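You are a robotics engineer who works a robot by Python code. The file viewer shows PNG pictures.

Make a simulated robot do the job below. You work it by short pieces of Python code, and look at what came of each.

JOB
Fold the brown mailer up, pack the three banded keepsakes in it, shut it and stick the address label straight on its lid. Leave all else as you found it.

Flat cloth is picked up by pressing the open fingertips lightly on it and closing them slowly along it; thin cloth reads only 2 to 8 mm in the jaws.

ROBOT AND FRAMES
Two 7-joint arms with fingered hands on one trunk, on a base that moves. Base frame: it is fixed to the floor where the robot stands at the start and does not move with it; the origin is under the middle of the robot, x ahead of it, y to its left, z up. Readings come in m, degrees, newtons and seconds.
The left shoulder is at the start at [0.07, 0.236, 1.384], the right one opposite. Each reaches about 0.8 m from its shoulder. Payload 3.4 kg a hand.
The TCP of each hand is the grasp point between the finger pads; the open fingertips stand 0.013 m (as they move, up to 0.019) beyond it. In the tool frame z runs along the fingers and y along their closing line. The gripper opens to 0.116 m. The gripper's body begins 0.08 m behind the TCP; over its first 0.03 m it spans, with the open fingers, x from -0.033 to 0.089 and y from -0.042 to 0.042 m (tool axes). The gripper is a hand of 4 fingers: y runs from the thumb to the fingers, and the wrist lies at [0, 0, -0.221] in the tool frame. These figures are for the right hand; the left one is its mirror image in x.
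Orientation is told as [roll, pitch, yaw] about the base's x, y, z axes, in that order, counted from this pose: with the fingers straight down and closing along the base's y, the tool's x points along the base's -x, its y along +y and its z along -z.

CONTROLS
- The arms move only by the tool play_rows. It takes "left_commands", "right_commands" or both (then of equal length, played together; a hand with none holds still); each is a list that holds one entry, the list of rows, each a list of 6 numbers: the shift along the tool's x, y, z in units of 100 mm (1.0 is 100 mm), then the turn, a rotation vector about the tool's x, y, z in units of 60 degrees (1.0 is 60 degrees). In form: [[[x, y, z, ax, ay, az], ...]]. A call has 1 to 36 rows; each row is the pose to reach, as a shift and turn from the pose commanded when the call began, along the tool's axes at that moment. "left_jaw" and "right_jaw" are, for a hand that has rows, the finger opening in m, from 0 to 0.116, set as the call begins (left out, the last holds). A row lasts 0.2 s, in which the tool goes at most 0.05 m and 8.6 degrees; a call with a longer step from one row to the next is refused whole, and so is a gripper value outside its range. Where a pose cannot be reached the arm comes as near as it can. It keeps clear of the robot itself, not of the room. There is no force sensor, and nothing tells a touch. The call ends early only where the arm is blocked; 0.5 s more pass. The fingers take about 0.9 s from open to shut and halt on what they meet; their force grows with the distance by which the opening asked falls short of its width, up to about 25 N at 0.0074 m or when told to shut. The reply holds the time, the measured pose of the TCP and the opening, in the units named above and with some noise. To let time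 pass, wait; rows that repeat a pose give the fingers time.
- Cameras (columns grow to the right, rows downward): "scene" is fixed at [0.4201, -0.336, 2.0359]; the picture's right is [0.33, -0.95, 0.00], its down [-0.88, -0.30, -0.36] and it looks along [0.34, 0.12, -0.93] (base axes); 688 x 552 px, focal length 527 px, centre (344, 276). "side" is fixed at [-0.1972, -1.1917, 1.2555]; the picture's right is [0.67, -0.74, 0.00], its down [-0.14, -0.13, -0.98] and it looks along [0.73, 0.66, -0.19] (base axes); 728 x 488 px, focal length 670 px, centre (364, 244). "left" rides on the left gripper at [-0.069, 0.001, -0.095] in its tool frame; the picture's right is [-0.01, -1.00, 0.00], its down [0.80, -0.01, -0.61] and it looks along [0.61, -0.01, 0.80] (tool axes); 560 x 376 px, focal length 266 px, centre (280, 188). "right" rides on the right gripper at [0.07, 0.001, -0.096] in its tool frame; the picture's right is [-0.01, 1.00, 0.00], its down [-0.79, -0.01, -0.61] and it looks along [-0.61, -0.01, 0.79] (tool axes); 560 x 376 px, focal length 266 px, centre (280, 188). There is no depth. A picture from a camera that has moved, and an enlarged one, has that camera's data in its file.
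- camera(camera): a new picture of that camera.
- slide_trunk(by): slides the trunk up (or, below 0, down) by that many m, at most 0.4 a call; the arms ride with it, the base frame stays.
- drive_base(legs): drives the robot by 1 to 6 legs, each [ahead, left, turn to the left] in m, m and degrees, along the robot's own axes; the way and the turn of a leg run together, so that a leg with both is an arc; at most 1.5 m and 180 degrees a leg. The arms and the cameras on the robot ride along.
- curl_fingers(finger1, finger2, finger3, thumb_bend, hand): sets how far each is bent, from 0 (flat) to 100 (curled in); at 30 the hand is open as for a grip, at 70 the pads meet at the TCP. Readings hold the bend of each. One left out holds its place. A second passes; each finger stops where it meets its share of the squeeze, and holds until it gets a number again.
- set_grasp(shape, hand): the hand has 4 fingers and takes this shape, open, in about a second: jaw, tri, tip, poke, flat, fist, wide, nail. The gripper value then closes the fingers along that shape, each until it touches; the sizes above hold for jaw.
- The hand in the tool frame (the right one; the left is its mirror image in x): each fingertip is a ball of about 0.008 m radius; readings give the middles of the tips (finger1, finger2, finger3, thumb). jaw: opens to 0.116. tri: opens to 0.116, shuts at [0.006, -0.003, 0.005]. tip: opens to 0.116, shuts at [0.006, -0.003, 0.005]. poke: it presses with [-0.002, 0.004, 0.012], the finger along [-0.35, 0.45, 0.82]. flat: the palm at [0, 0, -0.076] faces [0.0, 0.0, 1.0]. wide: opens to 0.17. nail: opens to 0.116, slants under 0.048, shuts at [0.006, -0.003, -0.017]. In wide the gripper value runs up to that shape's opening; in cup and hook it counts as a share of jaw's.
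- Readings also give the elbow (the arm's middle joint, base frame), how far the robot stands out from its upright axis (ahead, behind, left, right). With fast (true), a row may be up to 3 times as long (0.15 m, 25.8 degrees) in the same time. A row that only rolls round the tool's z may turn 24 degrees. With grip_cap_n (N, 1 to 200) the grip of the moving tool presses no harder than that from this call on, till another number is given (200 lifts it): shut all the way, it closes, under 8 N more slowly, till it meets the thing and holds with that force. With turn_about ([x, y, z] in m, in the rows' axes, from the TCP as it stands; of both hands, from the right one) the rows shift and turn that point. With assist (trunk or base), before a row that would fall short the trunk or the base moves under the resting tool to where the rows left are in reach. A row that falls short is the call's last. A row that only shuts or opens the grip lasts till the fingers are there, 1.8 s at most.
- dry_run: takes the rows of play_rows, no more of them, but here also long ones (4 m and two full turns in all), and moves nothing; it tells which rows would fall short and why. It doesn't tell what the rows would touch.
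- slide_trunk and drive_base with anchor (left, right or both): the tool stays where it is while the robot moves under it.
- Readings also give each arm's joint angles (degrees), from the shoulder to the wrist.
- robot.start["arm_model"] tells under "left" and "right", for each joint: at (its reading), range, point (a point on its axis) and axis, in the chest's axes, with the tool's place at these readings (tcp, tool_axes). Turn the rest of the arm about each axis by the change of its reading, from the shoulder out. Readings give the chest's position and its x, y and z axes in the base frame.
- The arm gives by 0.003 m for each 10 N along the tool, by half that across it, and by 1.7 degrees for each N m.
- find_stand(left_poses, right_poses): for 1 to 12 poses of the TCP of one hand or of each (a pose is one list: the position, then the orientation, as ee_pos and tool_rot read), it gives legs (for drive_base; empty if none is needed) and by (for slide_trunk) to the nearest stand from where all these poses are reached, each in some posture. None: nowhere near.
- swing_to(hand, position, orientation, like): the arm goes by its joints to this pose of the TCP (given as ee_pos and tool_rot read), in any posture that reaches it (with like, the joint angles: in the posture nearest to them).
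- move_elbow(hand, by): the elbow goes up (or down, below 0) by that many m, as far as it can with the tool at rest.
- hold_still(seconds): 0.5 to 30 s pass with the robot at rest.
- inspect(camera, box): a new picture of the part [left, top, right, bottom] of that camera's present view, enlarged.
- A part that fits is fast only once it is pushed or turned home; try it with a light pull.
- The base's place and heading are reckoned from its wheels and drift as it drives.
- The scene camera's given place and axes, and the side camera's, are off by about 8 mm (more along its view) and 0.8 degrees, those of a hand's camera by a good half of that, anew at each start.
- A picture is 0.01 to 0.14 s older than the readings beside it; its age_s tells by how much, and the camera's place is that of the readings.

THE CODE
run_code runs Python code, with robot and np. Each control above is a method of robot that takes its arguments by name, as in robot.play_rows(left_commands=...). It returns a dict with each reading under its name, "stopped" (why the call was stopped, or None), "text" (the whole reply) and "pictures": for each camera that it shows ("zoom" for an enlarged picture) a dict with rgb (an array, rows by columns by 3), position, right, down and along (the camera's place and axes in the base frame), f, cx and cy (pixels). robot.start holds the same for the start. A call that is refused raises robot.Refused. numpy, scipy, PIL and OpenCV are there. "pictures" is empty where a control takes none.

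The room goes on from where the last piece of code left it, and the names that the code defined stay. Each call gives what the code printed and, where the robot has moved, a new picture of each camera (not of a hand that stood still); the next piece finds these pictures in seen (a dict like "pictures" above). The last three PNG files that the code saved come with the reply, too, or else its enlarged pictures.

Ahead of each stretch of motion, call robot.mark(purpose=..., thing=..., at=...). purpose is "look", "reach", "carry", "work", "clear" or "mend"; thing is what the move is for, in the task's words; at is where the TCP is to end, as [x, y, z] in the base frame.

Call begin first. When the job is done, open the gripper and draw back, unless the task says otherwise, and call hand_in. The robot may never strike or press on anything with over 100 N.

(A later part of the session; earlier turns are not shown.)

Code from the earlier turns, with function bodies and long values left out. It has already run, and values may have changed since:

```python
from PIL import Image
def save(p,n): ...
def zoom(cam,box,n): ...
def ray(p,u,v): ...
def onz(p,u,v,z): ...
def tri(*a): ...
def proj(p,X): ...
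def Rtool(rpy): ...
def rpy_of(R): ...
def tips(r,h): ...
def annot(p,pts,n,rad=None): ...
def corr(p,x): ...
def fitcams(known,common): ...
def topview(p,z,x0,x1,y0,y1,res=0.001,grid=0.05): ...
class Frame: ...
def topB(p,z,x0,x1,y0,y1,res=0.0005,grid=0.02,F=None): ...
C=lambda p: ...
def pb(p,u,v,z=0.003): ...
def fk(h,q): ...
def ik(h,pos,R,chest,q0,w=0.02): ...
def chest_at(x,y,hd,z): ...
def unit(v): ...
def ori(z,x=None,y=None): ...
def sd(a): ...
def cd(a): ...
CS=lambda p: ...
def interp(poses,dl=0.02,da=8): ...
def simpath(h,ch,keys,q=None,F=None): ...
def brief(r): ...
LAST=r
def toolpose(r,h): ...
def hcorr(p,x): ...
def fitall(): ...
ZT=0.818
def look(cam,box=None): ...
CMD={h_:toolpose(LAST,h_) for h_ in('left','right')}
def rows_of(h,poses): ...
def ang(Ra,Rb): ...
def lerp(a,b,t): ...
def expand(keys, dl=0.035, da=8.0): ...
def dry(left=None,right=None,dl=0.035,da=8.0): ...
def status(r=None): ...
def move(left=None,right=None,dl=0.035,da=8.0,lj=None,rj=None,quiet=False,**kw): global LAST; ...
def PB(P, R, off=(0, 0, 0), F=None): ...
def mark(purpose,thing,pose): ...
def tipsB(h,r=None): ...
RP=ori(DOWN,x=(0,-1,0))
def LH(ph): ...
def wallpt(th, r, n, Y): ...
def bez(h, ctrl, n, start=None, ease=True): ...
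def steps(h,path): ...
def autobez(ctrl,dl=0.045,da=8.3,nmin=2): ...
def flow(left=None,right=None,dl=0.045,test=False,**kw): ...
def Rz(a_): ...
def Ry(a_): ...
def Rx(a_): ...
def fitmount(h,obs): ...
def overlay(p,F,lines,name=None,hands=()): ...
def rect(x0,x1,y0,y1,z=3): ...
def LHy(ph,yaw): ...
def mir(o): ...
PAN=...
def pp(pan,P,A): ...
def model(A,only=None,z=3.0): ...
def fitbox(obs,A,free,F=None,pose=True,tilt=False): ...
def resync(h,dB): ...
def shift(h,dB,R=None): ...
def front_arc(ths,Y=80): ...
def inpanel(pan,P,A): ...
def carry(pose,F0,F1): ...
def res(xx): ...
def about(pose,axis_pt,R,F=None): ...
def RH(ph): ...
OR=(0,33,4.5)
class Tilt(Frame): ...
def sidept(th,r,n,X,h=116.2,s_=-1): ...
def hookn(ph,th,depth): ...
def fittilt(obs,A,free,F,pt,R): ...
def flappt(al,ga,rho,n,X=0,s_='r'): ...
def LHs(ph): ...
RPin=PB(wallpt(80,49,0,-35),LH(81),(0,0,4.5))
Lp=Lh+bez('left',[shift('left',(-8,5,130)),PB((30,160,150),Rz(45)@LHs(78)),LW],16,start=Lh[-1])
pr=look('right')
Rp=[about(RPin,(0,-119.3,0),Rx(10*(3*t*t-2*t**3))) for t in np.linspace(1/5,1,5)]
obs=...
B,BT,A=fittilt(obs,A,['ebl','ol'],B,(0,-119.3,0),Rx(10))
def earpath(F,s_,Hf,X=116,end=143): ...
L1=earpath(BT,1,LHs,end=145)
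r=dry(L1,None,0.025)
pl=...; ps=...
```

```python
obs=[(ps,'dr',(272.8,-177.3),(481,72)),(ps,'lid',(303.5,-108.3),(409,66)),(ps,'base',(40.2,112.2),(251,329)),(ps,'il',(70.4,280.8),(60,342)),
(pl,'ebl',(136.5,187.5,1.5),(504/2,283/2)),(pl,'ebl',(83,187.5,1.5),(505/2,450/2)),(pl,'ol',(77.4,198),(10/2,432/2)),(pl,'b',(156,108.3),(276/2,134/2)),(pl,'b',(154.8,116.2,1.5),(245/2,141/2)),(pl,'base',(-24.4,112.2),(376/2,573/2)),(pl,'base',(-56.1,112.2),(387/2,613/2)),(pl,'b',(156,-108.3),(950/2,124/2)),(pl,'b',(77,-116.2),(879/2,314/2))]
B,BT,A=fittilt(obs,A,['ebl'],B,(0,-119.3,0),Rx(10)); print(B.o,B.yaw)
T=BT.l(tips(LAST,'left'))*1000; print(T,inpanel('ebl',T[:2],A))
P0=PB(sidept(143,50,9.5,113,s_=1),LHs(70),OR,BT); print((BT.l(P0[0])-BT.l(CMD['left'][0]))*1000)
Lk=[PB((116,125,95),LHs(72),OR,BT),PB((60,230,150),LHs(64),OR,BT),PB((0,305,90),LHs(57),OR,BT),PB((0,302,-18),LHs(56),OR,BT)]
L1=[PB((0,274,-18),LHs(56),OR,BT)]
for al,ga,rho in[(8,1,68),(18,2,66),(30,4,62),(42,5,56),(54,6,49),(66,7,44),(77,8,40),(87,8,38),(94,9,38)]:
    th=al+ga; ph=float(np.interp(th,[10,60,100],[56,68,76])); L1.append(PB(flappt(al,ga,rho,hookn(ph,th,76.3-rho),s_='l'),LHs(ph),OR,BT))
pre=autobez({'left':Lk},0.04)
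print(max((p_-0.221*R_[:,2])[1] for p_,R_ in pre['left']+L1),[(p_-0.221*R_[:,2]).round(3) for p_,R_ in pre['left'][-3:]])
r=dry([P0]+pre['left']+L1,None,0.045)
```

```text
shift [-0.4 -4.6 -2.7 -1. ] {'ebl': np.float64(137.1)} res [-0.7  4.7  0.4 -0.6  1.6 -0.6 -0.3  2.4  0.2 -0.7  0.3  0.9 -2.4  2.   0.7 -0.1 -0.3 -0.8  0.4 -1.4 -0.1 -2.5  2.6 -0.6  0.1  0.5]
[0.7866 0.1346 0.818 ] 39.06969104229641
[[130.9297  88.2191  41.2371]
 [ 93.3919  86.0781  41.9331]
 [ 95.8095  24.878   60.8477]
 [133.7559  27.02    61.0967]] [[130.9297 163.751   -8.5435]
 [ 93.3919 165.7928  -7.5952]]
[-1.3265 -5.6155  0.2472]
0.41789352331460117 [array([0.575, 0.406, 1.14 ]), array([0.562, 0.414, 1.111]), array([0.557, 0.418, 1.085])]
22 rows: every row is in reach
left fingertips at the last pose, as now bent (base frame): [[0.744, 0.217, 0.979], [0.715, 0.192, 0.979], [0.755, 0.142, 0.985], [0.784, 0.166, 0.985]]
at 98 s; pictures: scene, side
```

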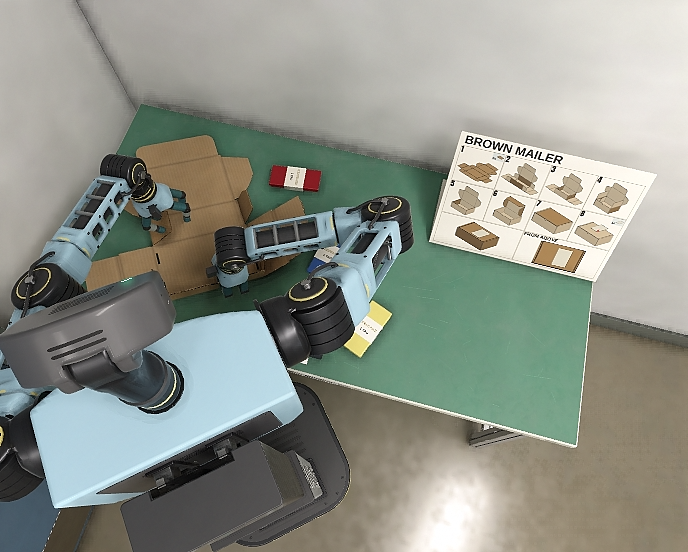

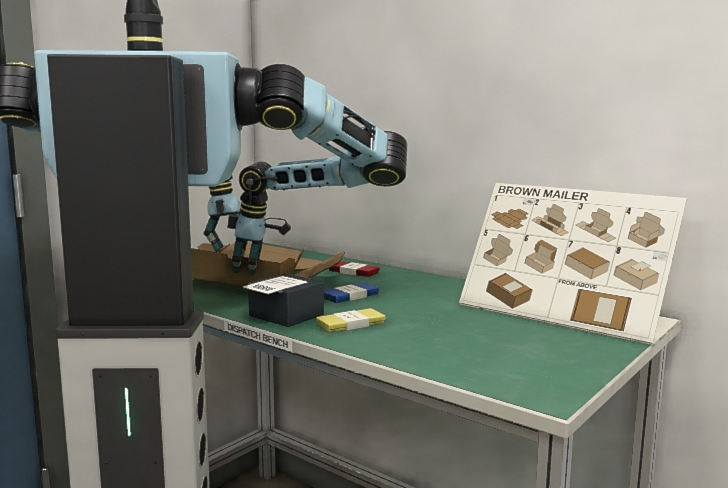

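```python
mark('work','brown mailer',L1[-1]); move(left=[P0]+pre['left']+L1,dl=0.045)
A.update({'ebl':70,'ol':94,'sl':4,'il':5,'efl':95})
ps=look('scene',[60,130,330,346]); overlay(ps,BT,model(A),'a.png',['left'])
pl=look('left'); overlay(pl,BT,model(A),None,['left']).resize((1120,752),Image.BICUBIC).save('c.png')
```

```text
t 103.1 stopped None
left B [ -1.4  57.9 168.5] err(B) [-1.4 -0.6  0.5] aerr [0.2 0.  0. ] open 0.0494 q [73, 13, -81, 88, -106, 89, -22] elb [0.4512, 0.3125, 1.196]
right B [-81.7 -39.2  67.6] err(B) [-0.6 -0.1 -0.4] aerr [ 0.1  0.  -0.1] open 0.0024 q [48, 54, -82, 126, -132, 71, 76] elb [0.8685, -0.2743, 1.1548]
at 103 s; pictures: scene, left, side, a.png, c.png
```

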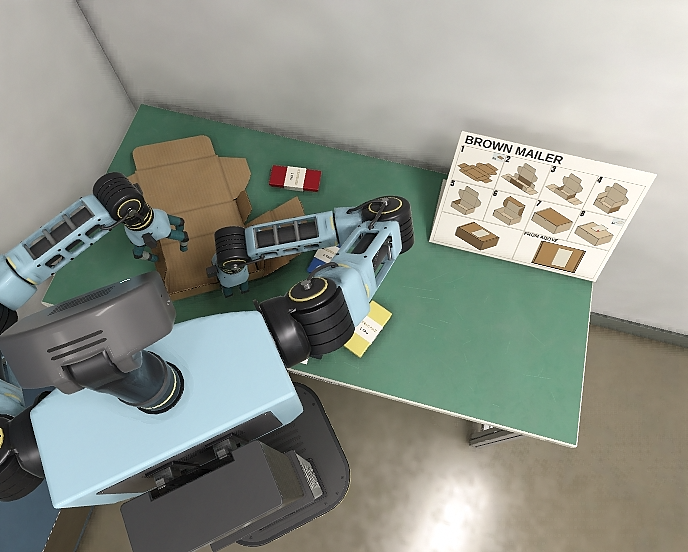

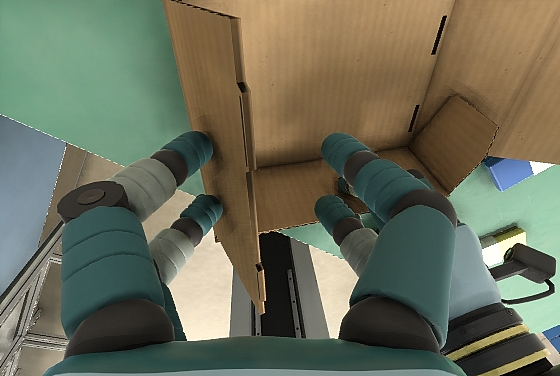

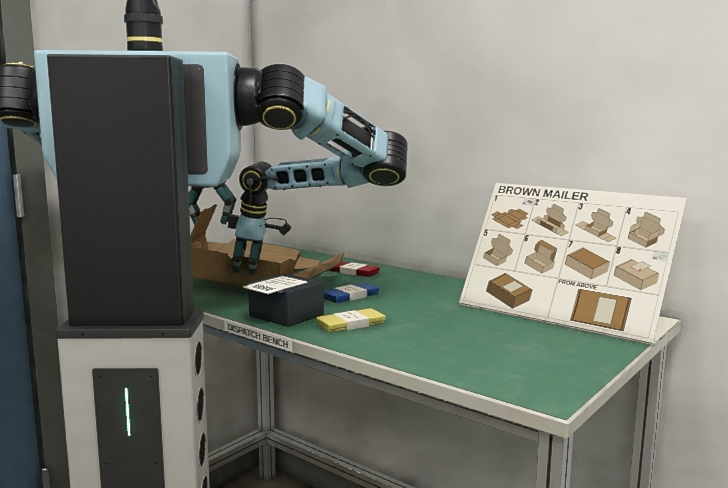

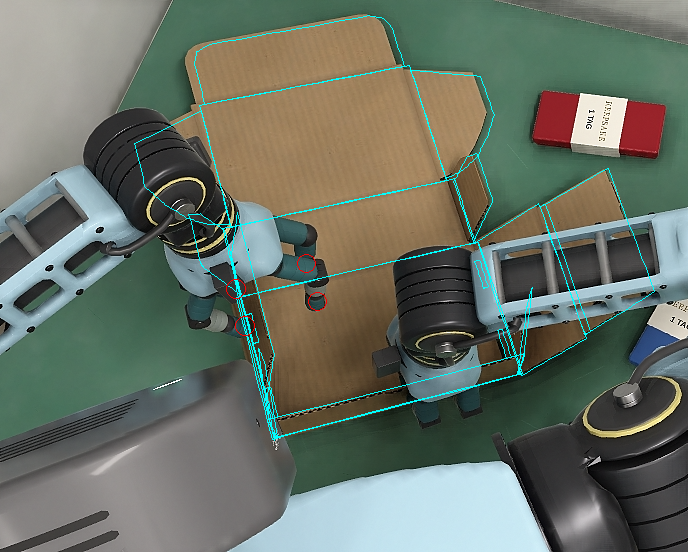

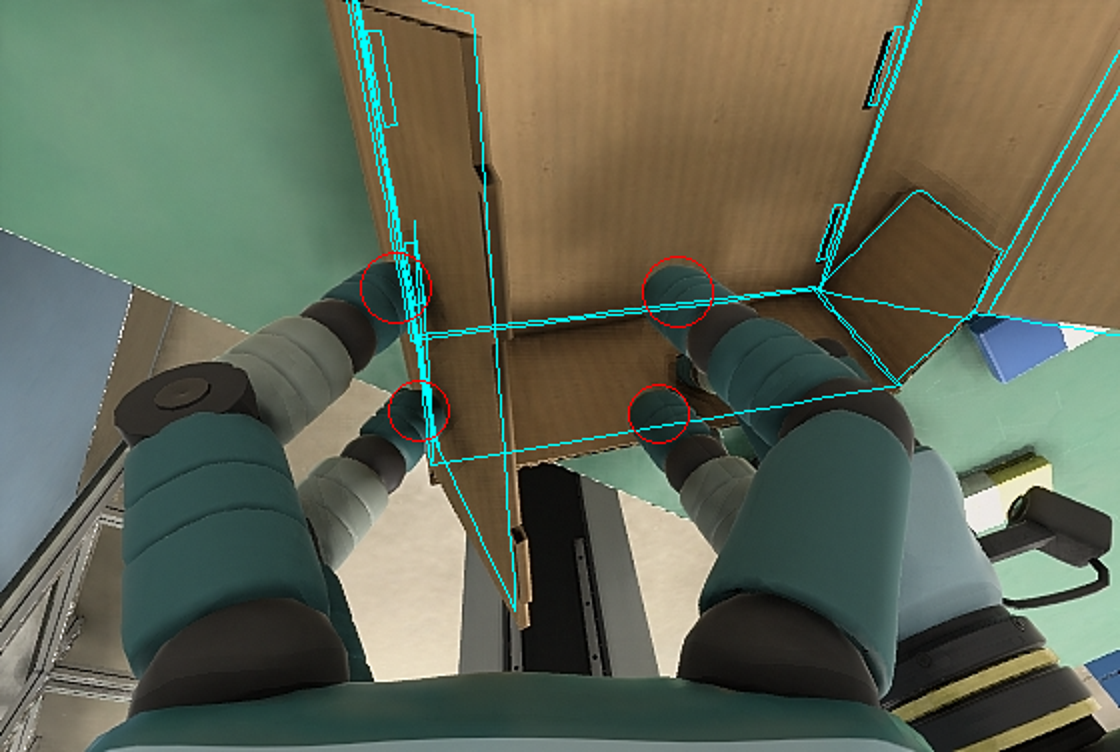

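```python
L1=[PB(flappt(al,4,rho,11,s_='l'),LHs(ph),OR,BT) for al,rho,ph in[(80,38,75),(64,42,70),(50,52,64),(41,70,60),(39,96,60)]]
R0=CMD['right']; Bn=Frame(B.o,B.yaw+1.0)
B5=Frame([0.762,0.131,ZT],41)
def LV(lam): return ori((sd(lam),0,-cd(lam)),x=(-1,0,0))
OFAR=(-19,0,4.5)
LW=PB((128,122,135),LV(3),OFAR,B5)
L2=bez('left',[PB((10,260,200),LHs(68),OR,BT),PB((90,150,190),LHs(85),F=B5),LW],9,start=L1[-1])
R2=[]
for t in np.linspace(1/9,1,9):
    u_=3*t*t-2*t**3; v_=min(1,u_*1.3)
    G=Frame(Bn.o+(B5.o-Bn.o)*u_,Bn.yaw+(B5.yaw-Bn.yaw)*u_); R2.append(carry(lerp(R0,RPin,v_),Bn,G))
Lp=L1+L2; Rp=[R0]*len(L1)+R2
print(max((p_-0.221*R_[:,2])[1] for p_,R_ in Lp))
r=dry(Lp,Rp,0.045,8.5)
if 'every row' in r['text']:
    mark('carry','brown mailer',Rp[-1]); move(Lp,Rp,0.045,8.5,quiet=True); B=B5; status()
    A={'f':79,'efl':72,'efr':68,'ebr':70,'ebl':70,'or':36,'ol':40}
    ps=look('scene',[60,130,330,346]); overlay(ps,B,model(A),'a.png',['left'])
    pl=look('left'); overlay(pl,B,model(A),None,['left']).resize((1120,752),Image.BICUBIC).save('c.png')
```

```text
0.3601623539164551
14 rows: every row is in reach
left fingertips at the last pose, as now bent (base frame): [[0.757, 0.331, 0.953], [0.728, 0.307, 0.951], [0.771, 0.257, 0.952], [0.799, 0.282, 0.954]]
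right fingertips at the last pose, as now bent (base frame): [[0.722, 0.035, 0.869], [0.697, 0.064, 0.868], [0.706, 0.073, 0.87], [0.731, 0.044, 0.869]]
t 107.3 stopped None
Traceback (most recent call last):
  File "code71", line 17, in <module>
    mark('carry','brown mailer',Rp[-1]); move(Lp,Rp,0.045,8.5,quiet=True); B=B5; status()
                                                                                 ~~~~~~^^
  File "code19", line 31, in status
    p,R=toolpose(r,h); print(h,'B',(B.l(p)*1000).round(1),'err(B)',((p-CMD[h][0])@B.R*1000).round(1),'aerr',np.degrees(Rot.from_matrix(R@CMD[h][1].T).as_rotvec()@B.R).round(1),'open',r[h+'_opening'],'q',np.round(r[h+'_joint angles']).astype(int).tolist(),'elb',r[h+'_elbow'])
        ~~~~~~~~^^^^^
  File "code17", line 2, in toolpose
    def toolpose(r,h): return np.array(r[h+'_ee_pos']),Rtool(r[h+'_tool_rot'])
                                                       ~~~~~^^^^^^^^^^^^^^^^^^
  File "code6", line 3, in Rtool
    def Rtool(rpy): return Rot.from_euler('xyz',rpy,degrees=True).as_matrix()@R0
                           ~~~~~~~~~~~~~~~~~~~~~~~~~~~~~~~~~~~~~~~~~~~~~~~~~~^~~
ValueError: setting an array element with a sequence. The requested array has an inhomogeneous shape after 2 dimensions. The detected shape was (2, 3) + inhomogeneous part.
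at 107 s; pictures: scene, right, left, side
```

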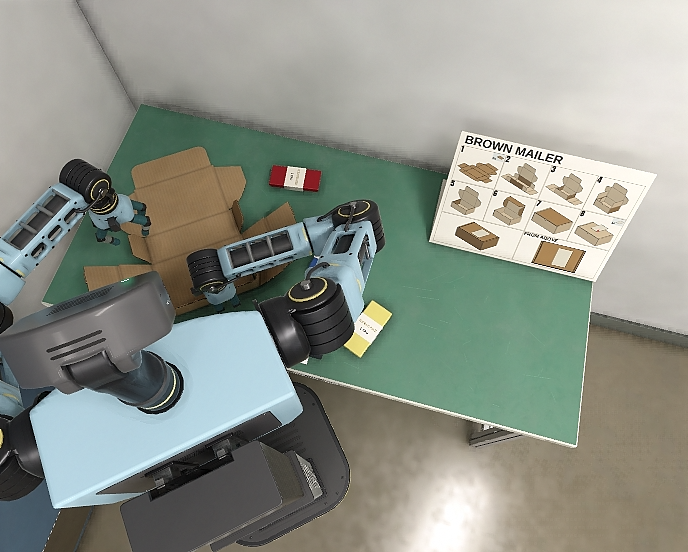

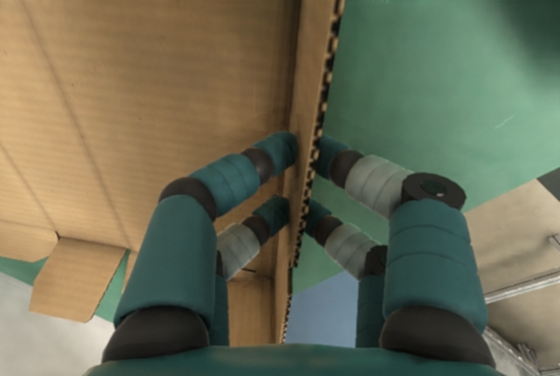

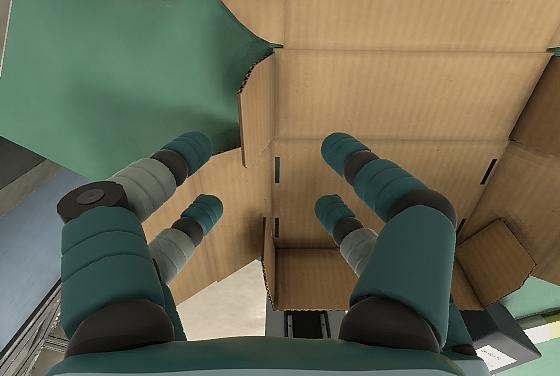

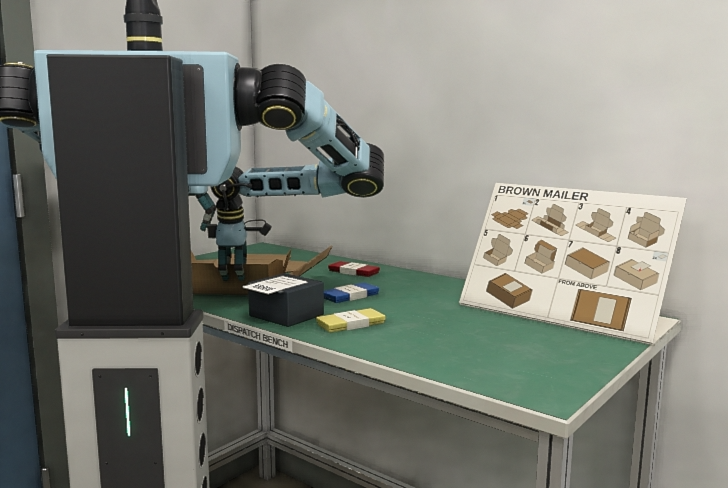

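```python
R0=np.diag([-1.,1,-1])
import inspect as _i
A={'f':79,'efl':72,'efr':68,'ebr':70,'ebl':70,'or':36,'ol':40}
print(CMD); print(B.__dict__)
status()
```

```text
{'left': (array([0.7641, 0.2944, 0.9565]), array([[-0.7537, -0.6561,  0.0395],
       [-0.6552,  0.7547,  0.0343],
       [-0.0523, -0.    , -0.9986]])), 'right': (array([0.7174, 0.0564, 0.8722]), array([[ 0.7133, -0.6922,  0.1096],
       [-0.7008, -0.7046,  0.1116],
       [-0.    , -0.1564, -0.9877]]))}
{'o': array([0.762, 0.131, 0.818]), 'yaw': 41, 'R': array([[ 0.7547, -0.6561,  0.    ],
       [ 0.6561,  0.7547,  0.    ],
       [ 0.    ,  0.    ,  1.    ]])}
t 107.3 stopped None
left B [108.2 121.7 139.1] err(B) [-0.6 -0.3  0.6] aerr [ 0.1  0.1 -0.1] open 0.0493 q [74, 14, -83, 71, -108, 86, -38] elb [0.4532, 0.3173, 1.1997]
right B [-82.9 -26.2  52.7] err(B) [-0.3  0.8 -1.5] aerr [-0.   0.1 -0.3] open 0.0026 q [48, 41, -87, 123, -138, 86, 83] elb [0.8553, -0.2256, 1.1275]
at 107 s; pictures: none, as the robot has not moved
```

```python
ps=look('scene',[230,90,530,330]); pl=look('left'); pr=look('right')
overlay(ps,B,model(A),'a.png',hands=('left','right'))
overlay(pl,B,model(A),'b.png',hands=('left',))
overlay(pr,B,model(A),'c.png',hands=('right',))
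```

```text
at 107 s; pictures: a.png, b.png, c.png
```

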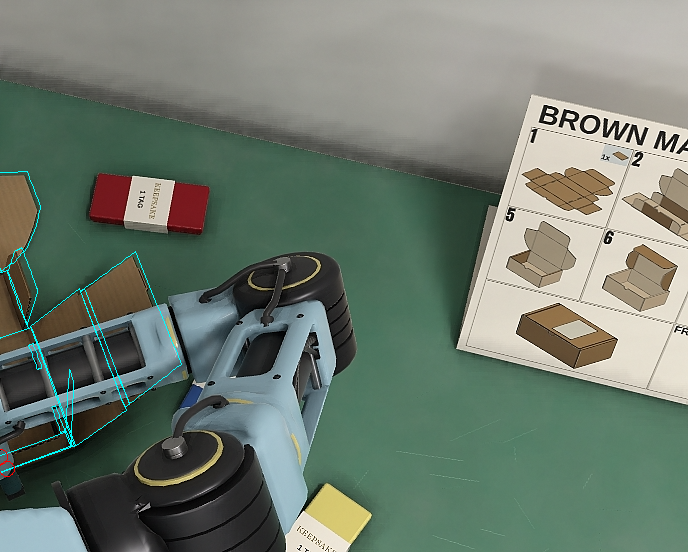

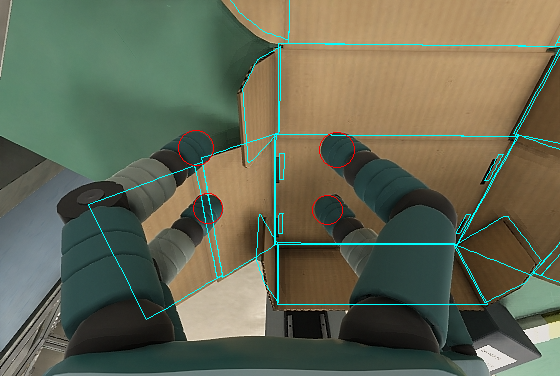

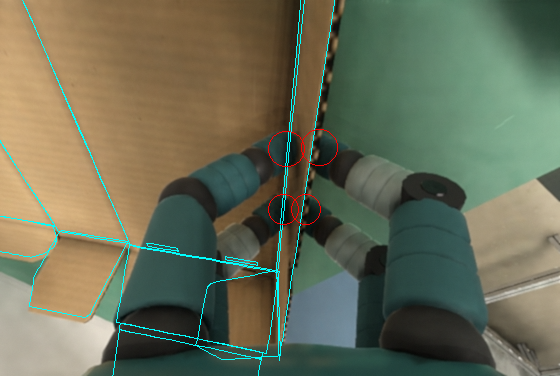

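```python
p1=look('scene'); overlay(p1,B,model(A),'a.png',hands=('left','right'))
p2=look('side',[330,180,630,381]); overlay(p2,B,model(A),'b.png',hands=('left','right'))
p3=look('scene',[440,110,688,310]); save(p3,'c.png')
print(PAN)
print([k for k in LAST.keys()])
```

```text
{'base': (None, None, None, [(-76.3, -119.5), (76.3, -119.5), (76.3, 119.5), (-76.3, 119.5)]), 'f': ('base', (-76.3, 0), (0, 1, 0), [(-76.3, -116.2), (-155, -116.2), (-155, 116.2), (-76.3, 116.2)]), 'b': ('base', (76.3, 0), (0, -1, 0), [(76.3, -116.2), (154.8, -116.2), (154.8, 116.2), (76.3, 116.2)]), 'efl': ('f', (0, 116.2), (1, 0, 0), [(-79, 116.2), (-152.5, 116.2), (-149.5, 163), (-136.5, 187.5), (-83, 187.5), (-80, 184)]), 'efr': ('f', (0, -116.2), (-1, 0, 0), [(-79, -116.2), (-152.5, -116.2), (-149.5, -163), (-136.5, -187.5), (-83, -187.5), (-80, -184)]), 'ebl': ('b', (0, 116.2), (1, 0, 0), [(79, 116.2), (152.5, 116.2), (149.5, 163), (136.5, 187.5), (83, 187.5), (80, 184)]), 'ebr': ('b', (0, -116.2), (-1, 0, 0), [(79, -116.2), (152.5, -116.2), (149.5, -163), (136.5, -187.5), (83, -187.5), (80, -184)]), 'lid': ('b', (154.8, 0), (0, -1, 0), [(154.8, -108.3), (303.5, -108.3), (303.5, 108.3), (154.8, 108.3)]), 'tuck': ('lid', (303.5, 0), (0, -1, 0), [(303.5, -103.2), (355, -103.2), (370, -98), (376.5, -84), (376.5, 84), (370, 98), (355, 103.2), (303.5, 103.2)]), 'dl': ('lid', (0, 108.3), (1, 0, 0), [(157.3, 108.3), (297, 108.3), (272.8, 177.3), (220.8, 177.3), (196, 163), (175, 146), (163, 128)]), 'dr': ('lid', (0, -108.3), (-1, 0, 0), [(157.3, -108.3), (297, -108.3), (272.8, -177.3), (220.8, -177.3), (196, -163), (175, -146), (163, -128)]), 'ol': ('base', (0, 119.3), (1, 0, 0), [(-77.4, 119.3), (77.4, 119.3), (77.4, 198), (-77.4, 198)]), 'sl': ('ol', (0, 198), (1, 0, 0), [(-73.3, 198), (73.3, 198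), (73.3, 204.5), (-73.3, 204.5)]), 'il': ('sl', (0, 204.5), (1, 0, 0), [(-73, 204.5), (73, 204.5), (70.4, 280.8), (-70.4, 280.8)]), 'or': ('base', (0, -119.3), (-1, 0, 0), [(-77.4, -119.3), (77.4, -119.3), (77.4, -198), (-77.4, -198)]), 'sr': ('or', (0, -198), (-1, 0, 0), [(-73.3, -198), (73.3, -198), (73.3, -204.5), (-73.3, -204.5)]), 'ir': ('sr', (0, -204.5), (-1, 0, 0), [(-73, -204.5), (73, -204.5), (70.4, -280.8), (-70.4, -280.8)])}
['stopped', 'text', 't', 'left_ee_pos', 'left_tool_rot', 'left_opening', 'left_shape', 'left_bend', 'left_fingertips', 'left_joint angles', 'left_elbow', 'right_ee_pos', 'right_tool_rot', 'right_opening', 'right_shape', 'right_bend', 'right_fingertips', 'right_joint angles', 'right_elbow', "left joints allow a turn about the tool's z of", "right joints allow a turn about the tool's z of", 'trunk travel left (down, up)', 'robot x, y, heading', 'stands out', 'chest position', 'chest axes', 'pictures']
at 107 s; pictures: a.png, b.png, c.png
```

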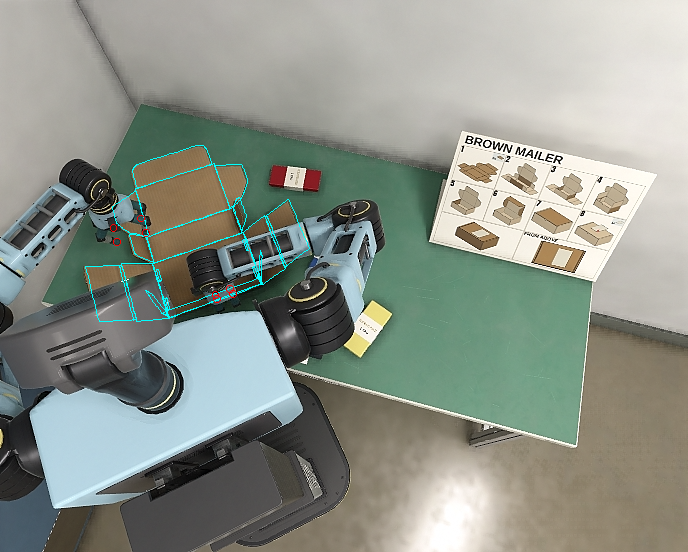

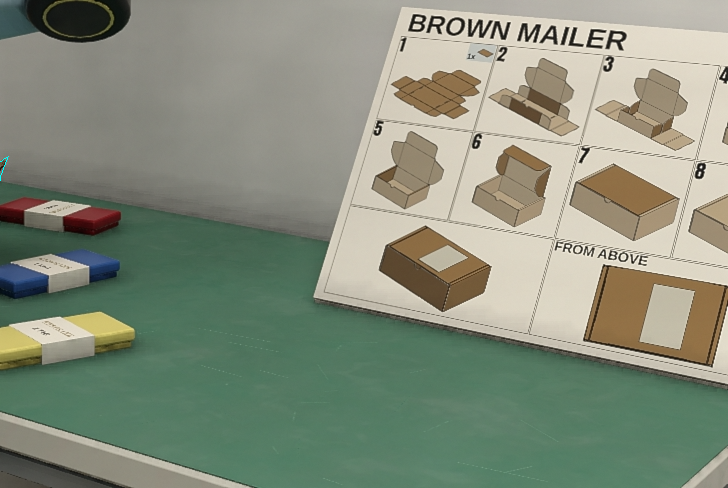

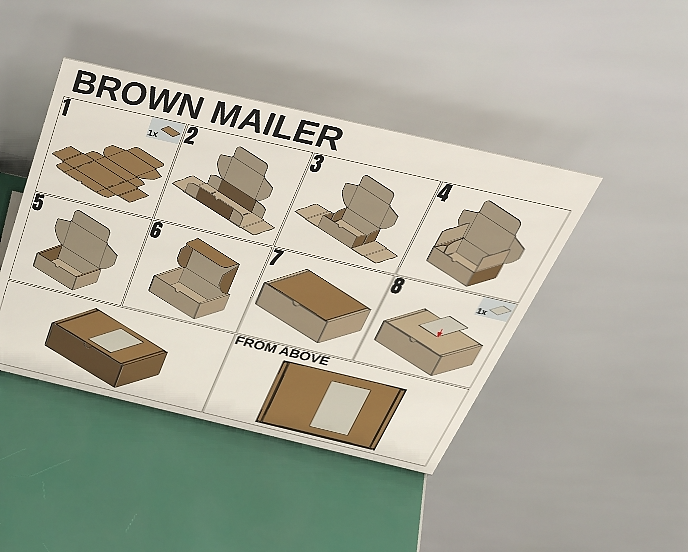

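```python
pa=look('left',[190,20,400,161]); save(pa,'a.png')
pb=look('left',[200,120,560,362]); overlay(pb,B,model(A),'b.png')
pc=look('scene',[70,130,320,330]); overlay(pc,B,model(A),'c.png')
print(LAST['left_bend'],LAST['left_fingertips'],LAST['right_bend'],LAST['right_fingertips'])
```

```text
[53.0, 53.0, 53.0, 53.0] [[-0.0183, 0.0322, 0.005], [0.0187, 0.0326, 0.0048], [0.0197, -0.0325, 0.0051], [-0.0183, -0.0322, 0.0044]] [69.0, 70.0, 72.0, 70.0] [[0.0189, 0.0122, 0.0016], [-0.0189, 0.0082, 0.0024], [-0.0186, -0.0036, 0.0025], [0.0177, -0.0024, 0.0029]]
at 107 s; pictures: a.png, b.png, c.png
```

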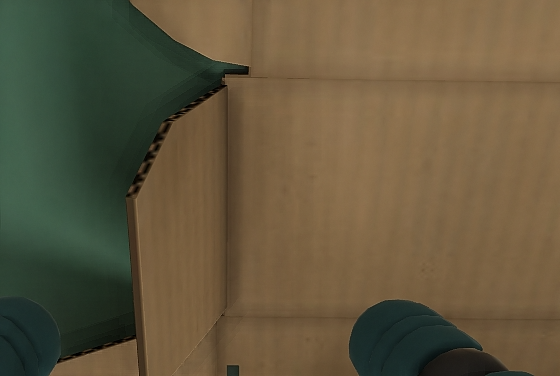

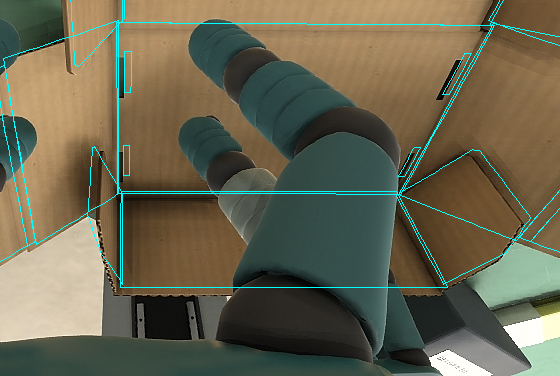

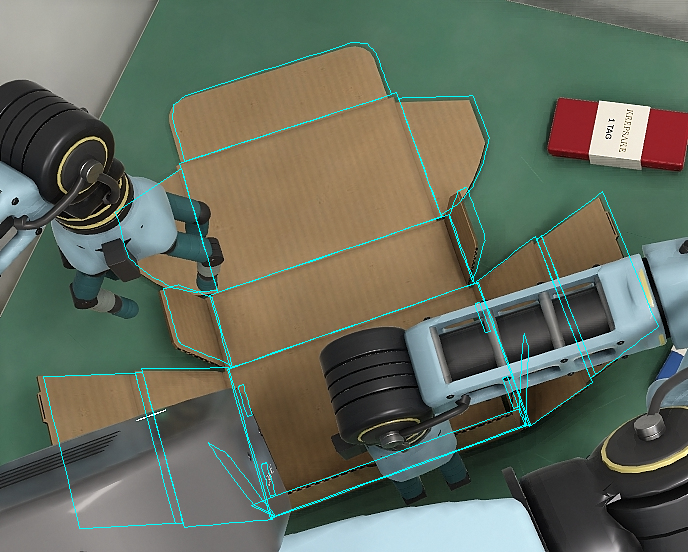

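```python
obs=[(pa,'base',(76.3,116.2,3),(224,315)),(pa,'b',(154.8,108.3,3),(249,76)),
(pa,'ebl',(136.5,187.5,3),(135,196)),(pa,'ebl',(149.5,163,3),(172,123)),
(pb,'base',(56,110,3),(124.5,57)),(pb,'base',(24,110,3),(124.5,98)),(pb,'base',(-24,110,3),(123.5,153)),(pb,'base',(-56,110,3),(123.5,178)),
(pb,'base',(56,-110,3),(456,60)),(pb,'base',(24,-110,3),(437,99)),(pb,'base',(-24,-110,3),(409,153)),
(pc,'tuck',(303.5,-103.2,3),(395,97)),(pc,'dr',(272.8,-177.3,3),(472,100)),(pc,'il',(70.4,280.8,3),(39,377)),(pc,'ir',(70.4,-280.8,3),(602,195))]
B6,A6=fitbox(obs,A,['ebl','ol','or'])
print(B6.o,B6.yaw)
overlay(pb,B6,model(A6),'b.png');overlay(pc,B6,model(A6),'c.png');overlay(pa,B6,model(A6),'a.png')
```

```text
pose shift [-4.   3.5 -0.3] {'ebl': np.float64(70.9), 'ol': np.float64(41.3), 'or': np.float64(36.1)} res [ 1.  -0.4  1.7 -0.4 -0.1 -0.1  0.2 -1.   1.3 -0.5  0.8 -0.9  0.9 -3.3  0.4  0.6  0.5  0.1 -1.6  0.9 -1.1 -1.7 -4.1  1.9  0.6  0.5  2.4  1.5 -0.9  2.6]
[0.7567 0.1311 0.818 ] 40.66558166448936
at 107 s; pictures: b.png, c.png, a.png
```

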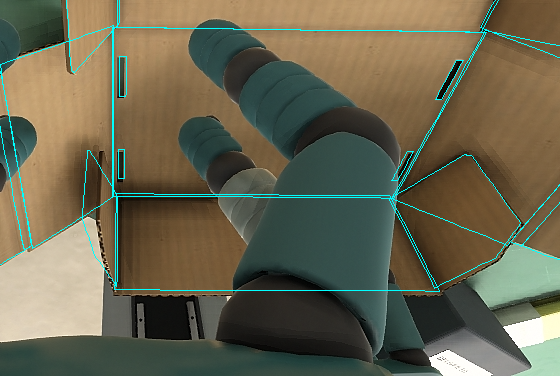

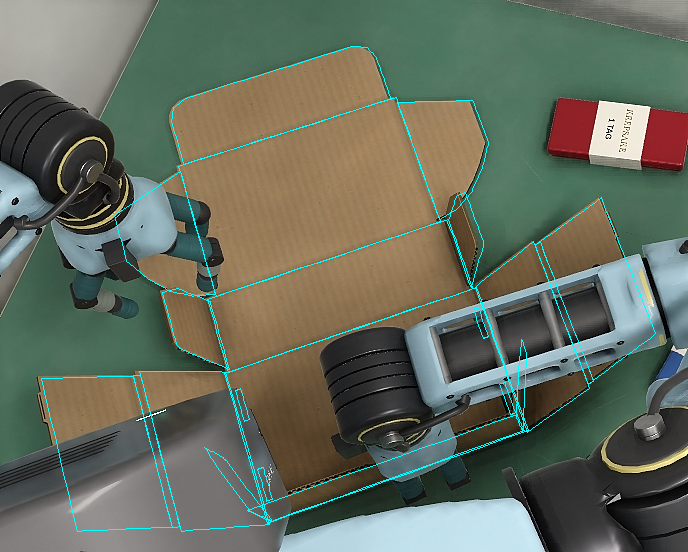

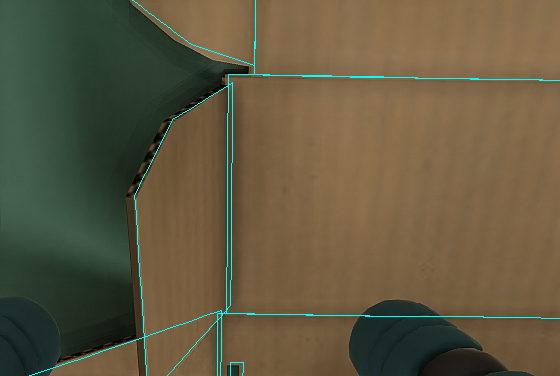

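```python
B=Frame(B6.o+B6.R@np.array([0.0012,-0.0005,0]),B6.yaw); A.update(A6)
print(RP.round(2)); print((B.l(CMD['right'][0])*1000).round(1))
rc=[PB((-80,-30,150),LH(86)),PB((0,-30,150),RP),PB((0,-30,20),RP)]
lc=[PB((128,130,135),LV(6),OFAR),PB((128,133,110),LV(8),OFAR),PB((128,133,62),LV(8),OFAR)]
pa_=autobez({'left':lc,'right':rc},0.04)
pa_['left']+=[PB((128,133,60),LV(8),OFAR)]; pa_['right']+=[PB((0,-30,12),RP)]
for q_ in pa_['right']: print((B.l(q_[0])*1000).round(0))
r=dry(pa_['left'],pa_['right'],0.05,8.55)
if 'every row' in r['text']:
    mark('reach','back left ear of the brown mailer, and its floor to hold it down',pa_['left'][-1])
    move(pa_['left'],pa_['right'],0.05,8.55,rj=0.1)
    print(tipsB('left'),tipsB('right'))
    overlay(look('left'),B,model(A),'a.png',hands=('left',)); overlay(look('right'),B,model(A),'b.png',hands=('right',))
```

```text
[[ 0. -1.  0.]
 [-1. -0.  0.]
 [ 0. -0. -1.]]
[-79.7 -30.5  54.2]
[-77. -30.  82.]
[-67. -30. 108.]
[-50. -30. 122.]
[-30. -30. 117.]
[-13. -30.  94.]
[ -3. -30.  58.]
[ -0. -30.  20.]
[ -0. -30.  12.]
8 rows: every row is in reach
left fingertips at the last pose, as now bent (base frame): [[0.747, 0.34, 0.878], [0.718, 0.316, 0.873], [0.761, 0.266, 0.873], [0.788, 0.29, 0.878]]
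right fingertips at the last pose, as now bent (base frame): [[0.78, 0.086, 0.829], [0.758, 0.118, 0.827], [0.768, 0.125, 0.827], [0.79, 0.096, 0.827]]
t 109.6 stopped None
left B [107.6 133.   62.5] err(B) [-0.9  0.   0.7] aerr [-0.1  0.1 -0.1] open 0.0493 q [67, 16, -88, 72, -116, 74, -36] elb [0.4353, 0.3142, 1.1695]
right B [  0.4 -29.2  15.7] err(B) [0.4 0.8 3.7] aerr [ 0.   0.3 -0.2] open 0.0984 q [51, 32, -82, 95, -124, 80, 68] elb [0.8481, -0.1773, 1.1241]
[[126.5 165.2  60. ]
 [ 89.8 165.6  55.1]
 [ 88.8 100.5  54.8]
 [126.3 100.8  60.7]] [[-54.7 -48.2  11.2]
 [-55.   -9.8  10.1]
 [ 60.2 -10.   11.4]
 [ 58.3 -47.3  10.8]]
at 110 s; pictures: scene, right, left, side, a.png, b.png
```

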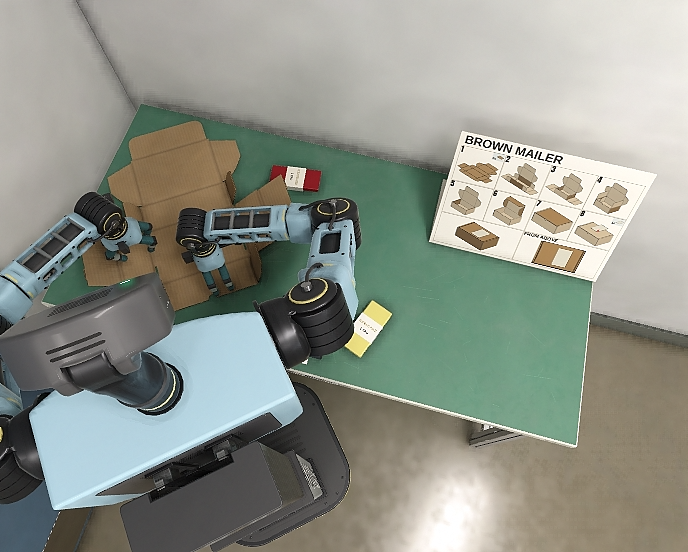

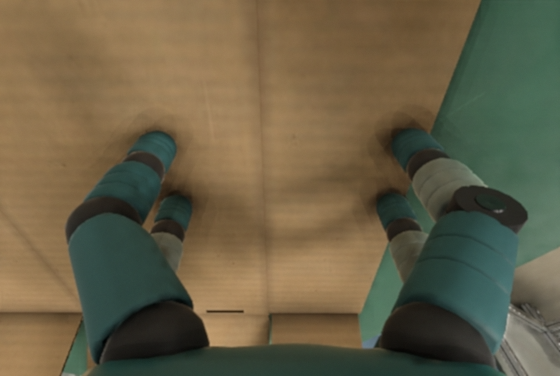

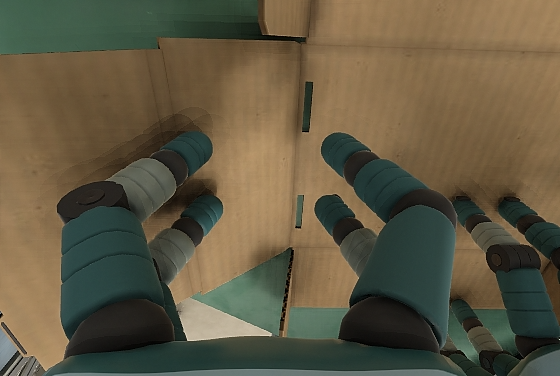

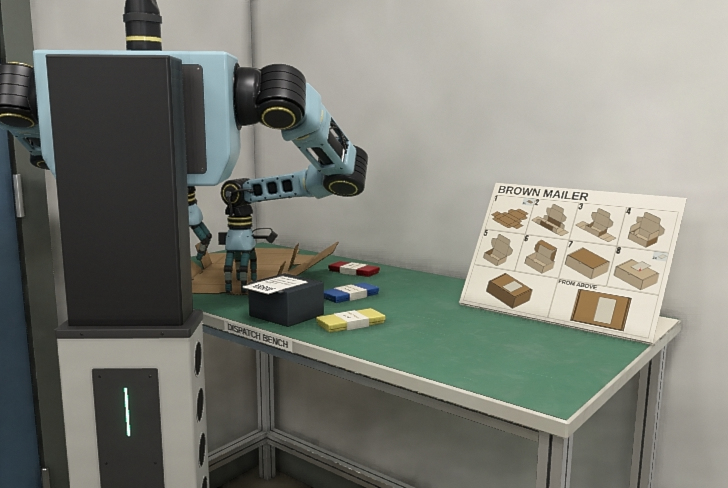

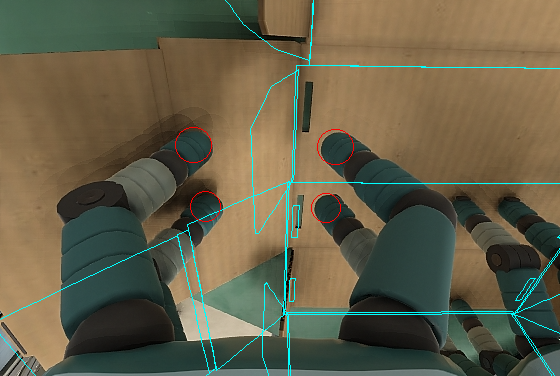

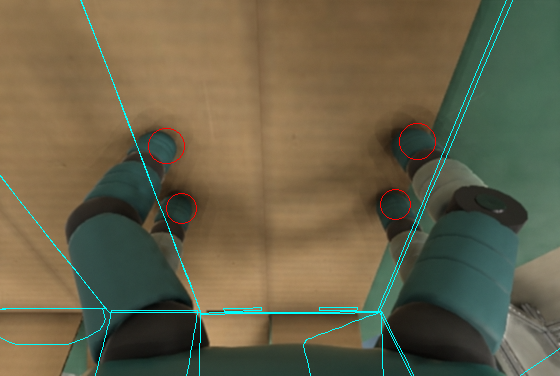

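```python
pc=look('scene',[60,95,330,311]); save(pc,'a.png')
pl=look('left'); pr=look('right')
pd=look('side',[170,170,400,324]); save(pd,'b.png')
pe=look('left',[140,0,420,188]); save(pe,'c.png')
```

```text
at 110 s; pictures: a.png, b.png, c.png
```

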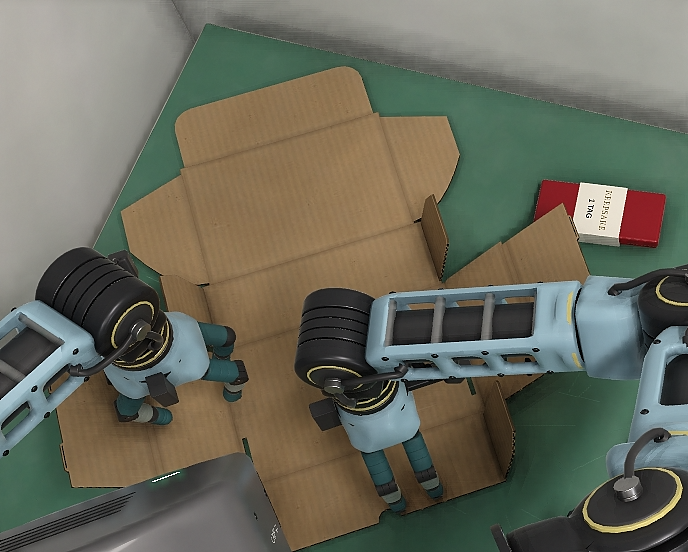

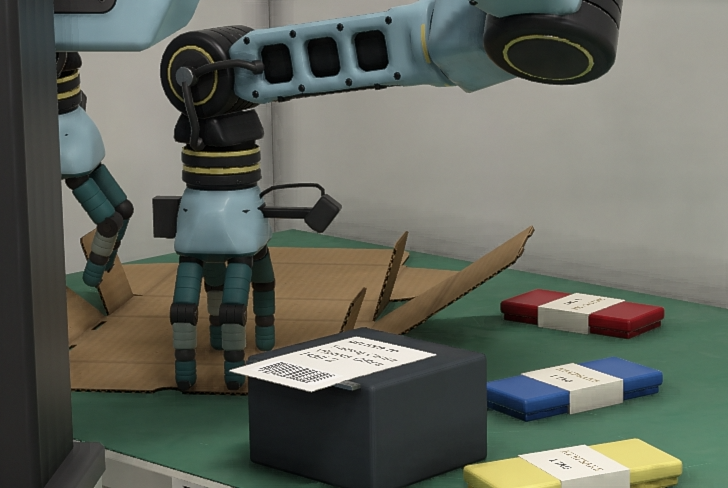

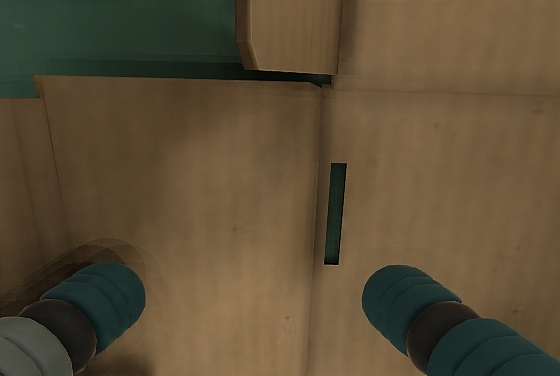

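```python
Bold=B
A['f']=0
Bg=Frame(B.o+B.R@np.array([0.085,0,0]),B.yaw)
obs=[(pe,'base',(56,110,3),(347,163)),(pe,'base',(56,115,3),(331,163)),(pe,'base',(24,110,3),(338,264)),(pe,'base',(24,115,3),(324,264)),
(pl,'base',(-24,110,3),(303,195)),(pl,'base',(-56,110,3),(301,228)),
(pr,'base',(-24,115,3),(207,310)),(pr,'base',(-56,115,3),(243,310)),
(pc,'tuck',(303.5,-103.2,3),(373,113)),(pc,'dr',(272.8,-177.3,3),(446,117)),(pc,'dl',(272.8,177.3,3),(121,212)),(pc,'ir',(70.4,-280.8,3),(561,204)),
(pc,'il',(-70.4,280.8,3),(71,486)),(pe,'ol',(77.4,198,3),(35,76)),(pc,'f',(-155,116.2,3),(290,550)),(pe,'ebl',(83,187.5,3),(238,41))]
B7,A7=fitbox(obs,A,['ebl','ol','or'],F=Bg)
print(B7.o,B7.yaw,(Bold.l(B7.o)*1000).round(1))
overlay(pl,B7,model(A7),'b.png',hands=('left',));overlay(pc,B7,model(A7),'c.png');overlay(pd,B7,model(A7),'a.png')
```

```text
pose shift [ 5.  -4.8 -0.7] {'ebl': np.float64(69.7), 'ol': np.float64(37.6), 'or': np.float64(33.2)} res [  1.1  -1.5   0.9  -1.6   1.3  -0.8   0.9  -0.9   2.1  -1.4   1.6  -0.8   2.9  -1.2   4.9  -1.2  -0.7  -0.9   0.2  -2.9  -0.6   0.9   2.4  -5.2   5.    3.2
   1.   -1.7 -13.8   8.4   0.   -0.8]
[0.8293 0.1865 0.818 ] 39.943539029886665 [90.  -4.8  0. ]
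at 110 s; pictures: b.png, c.png, a.png
```

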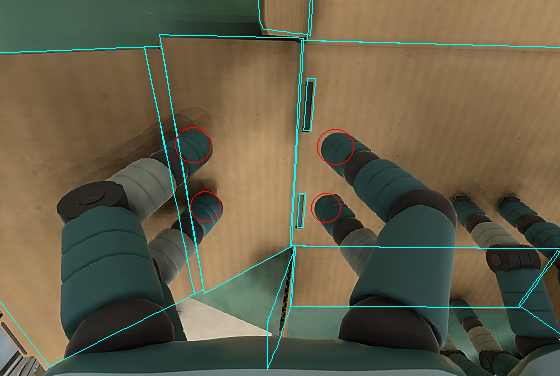

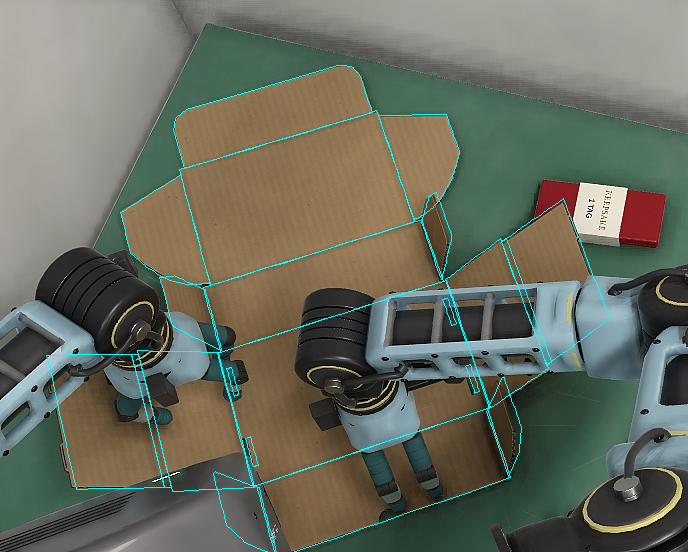

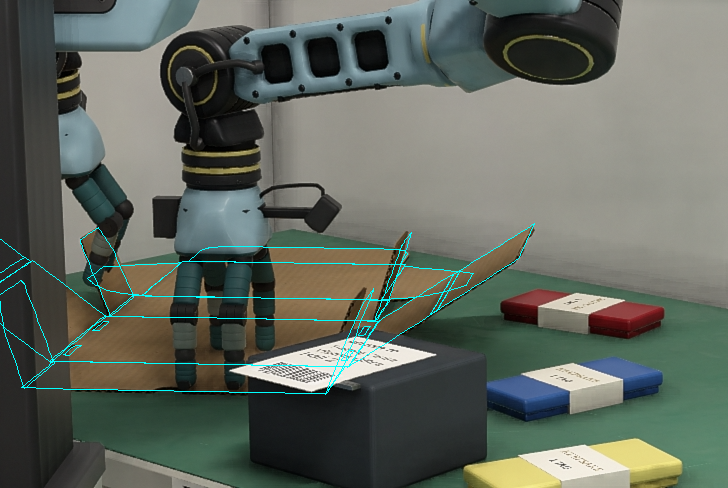

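```python
B=Frame(B7.o+B7.R@np.array([0.0008,-0.0015,0]),B7.yaw); A.update(A7)
print(tipsB('left'),tipsB('right'))
path=[PB((70,137,70),LV(12),OFAR),PB((105,135.5,68),LV(16),OFAR),PB((127,135,60),LV(18),OFAR)]
r=dry(path,None,0.04,8)
if 'every row' in r['text']:
    mark('mend','back left ear of the brown mailer, after the blank slid',path[-1])
    move(path,None,0.04,8)
    print(tipsB('left'))
    pl=look('left'); overlay(pl,B,model(A),'a.png',hands=('left',))
```

```text
[[ 33.5 171.9  60. ]
 [ -3.1 171.9  55.1]
 [ -3.4 106.8  54.8]
 [ 34.2 107.5  60.7]] [[-145.   -43.8   11.2]
 [-145.8   -5.4   10.1]
 [ -30.6   -4.1   11.4]
 [ -32.   -41.4   10.8]]
3 rows: every row is in reach
left fingertips at the last pose, as now bent (base frame): [[0.821, 0.396, 0.878], [0.793, 0.372, 0.867], [0.835, 0.322, 0.867], [0.862, 0.345, 0.878]]
t 110.8 stopped None
left B [105.8 132.9  59.7] err(B) [-1.7 -2.1  1.3] aerr [-0.3  0.2 -0.1] open 0.0493 q [68, 3, -87, 44, -119, 62, -48] elb [0.4823, 0.2749, 1.1744]
right B [-88.7 -23.8  16.9] err(B) [1.8 1.1 4.9] aerr [-0.   0.1 -0.2] open 0.0989 q [51, 32, -82, 96, -124, 80, 68] elb [0.8481, -0.1773, 1.1241]
[[124.8 165.1  60.4]
 [ 89.6 165.5  49.3]
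 [ 88.5 100.4  49. ]
 [124.5 100.7  61.3]]
at 111 s; pictures: scene, left, side, a.png
```

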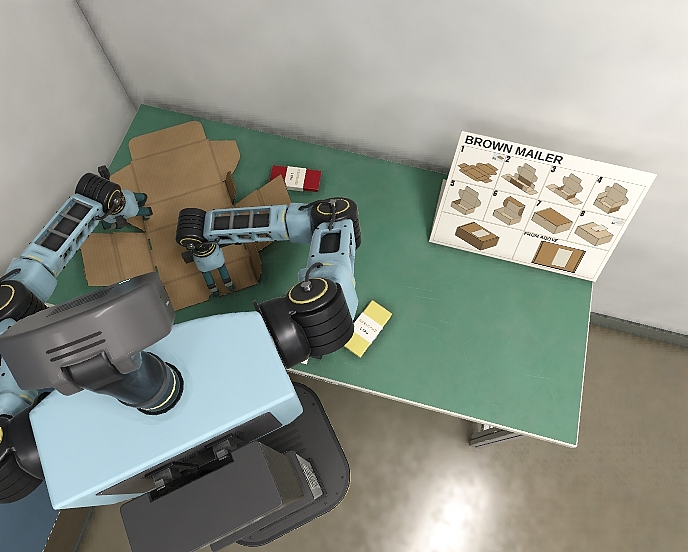

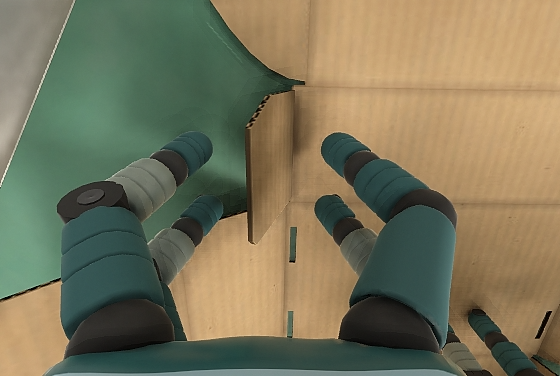

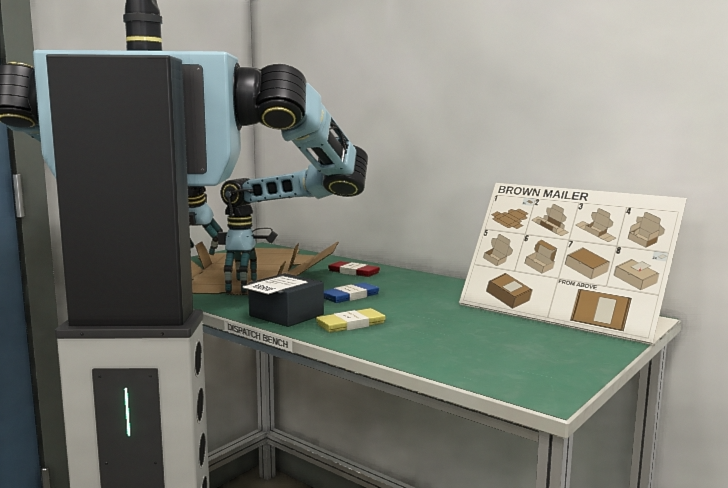

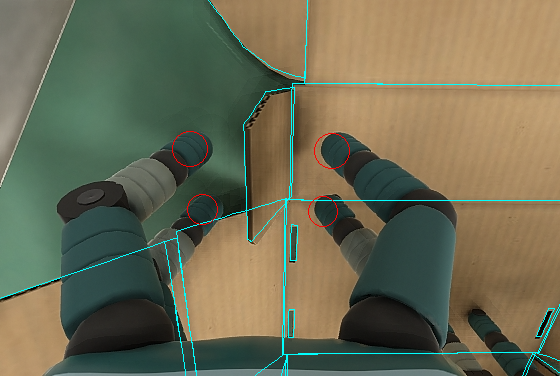

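```python
mark('reach','back left ear of the brown mailer',CMD['left'])
r=robot.curl_fingers(finger1=72,thumb_bend=72,hand='left'); LAST=r
print(r['left_bend'],r['left_fingertips']); print(tipsB('left')); status()
pl=look('left'); overlay(pl,B,model(A),'a.png',hands=('left',))
save(look('left',[190,60,400,201]),'b.png')
```

```text
[71.0, 53.0, 53.0, 69.0] [[-0.0191, 0.0068, 0.004], [0.0187, 0.0326, 0.0048], [0.0197, -0.0325, 0.0051], [-0.0188, -0.0069, 0.0031]]
[[125.3 139.7  61.9]
 [ 89.5 165.4  49.4]
 [ 88.8 100.3  49.2]
 [124.7 126.   62.8]]
t 113.1 stopped None
left B [105.9 132.9  59.9] err(B) [-1.6 -2.1  1.5] aerr [-0.3  0.1  0.1] open 0.0 q [68, 3, -87, 44, -119, 62, -47] elb [0.4823, 0.2749, 1.1744]
right B [-87.5 -24.2  18.9] err(B) [3.  0.6 6.9] aerr [ 0.5 -0.1 -0.2] open 0.0981 q [51, 33, -82, 96, -124, 80, 68] elb [0.8492, -0.1814, 1.1225]
at 113 s; pictures: scene, left, side, a.png, b.png
```

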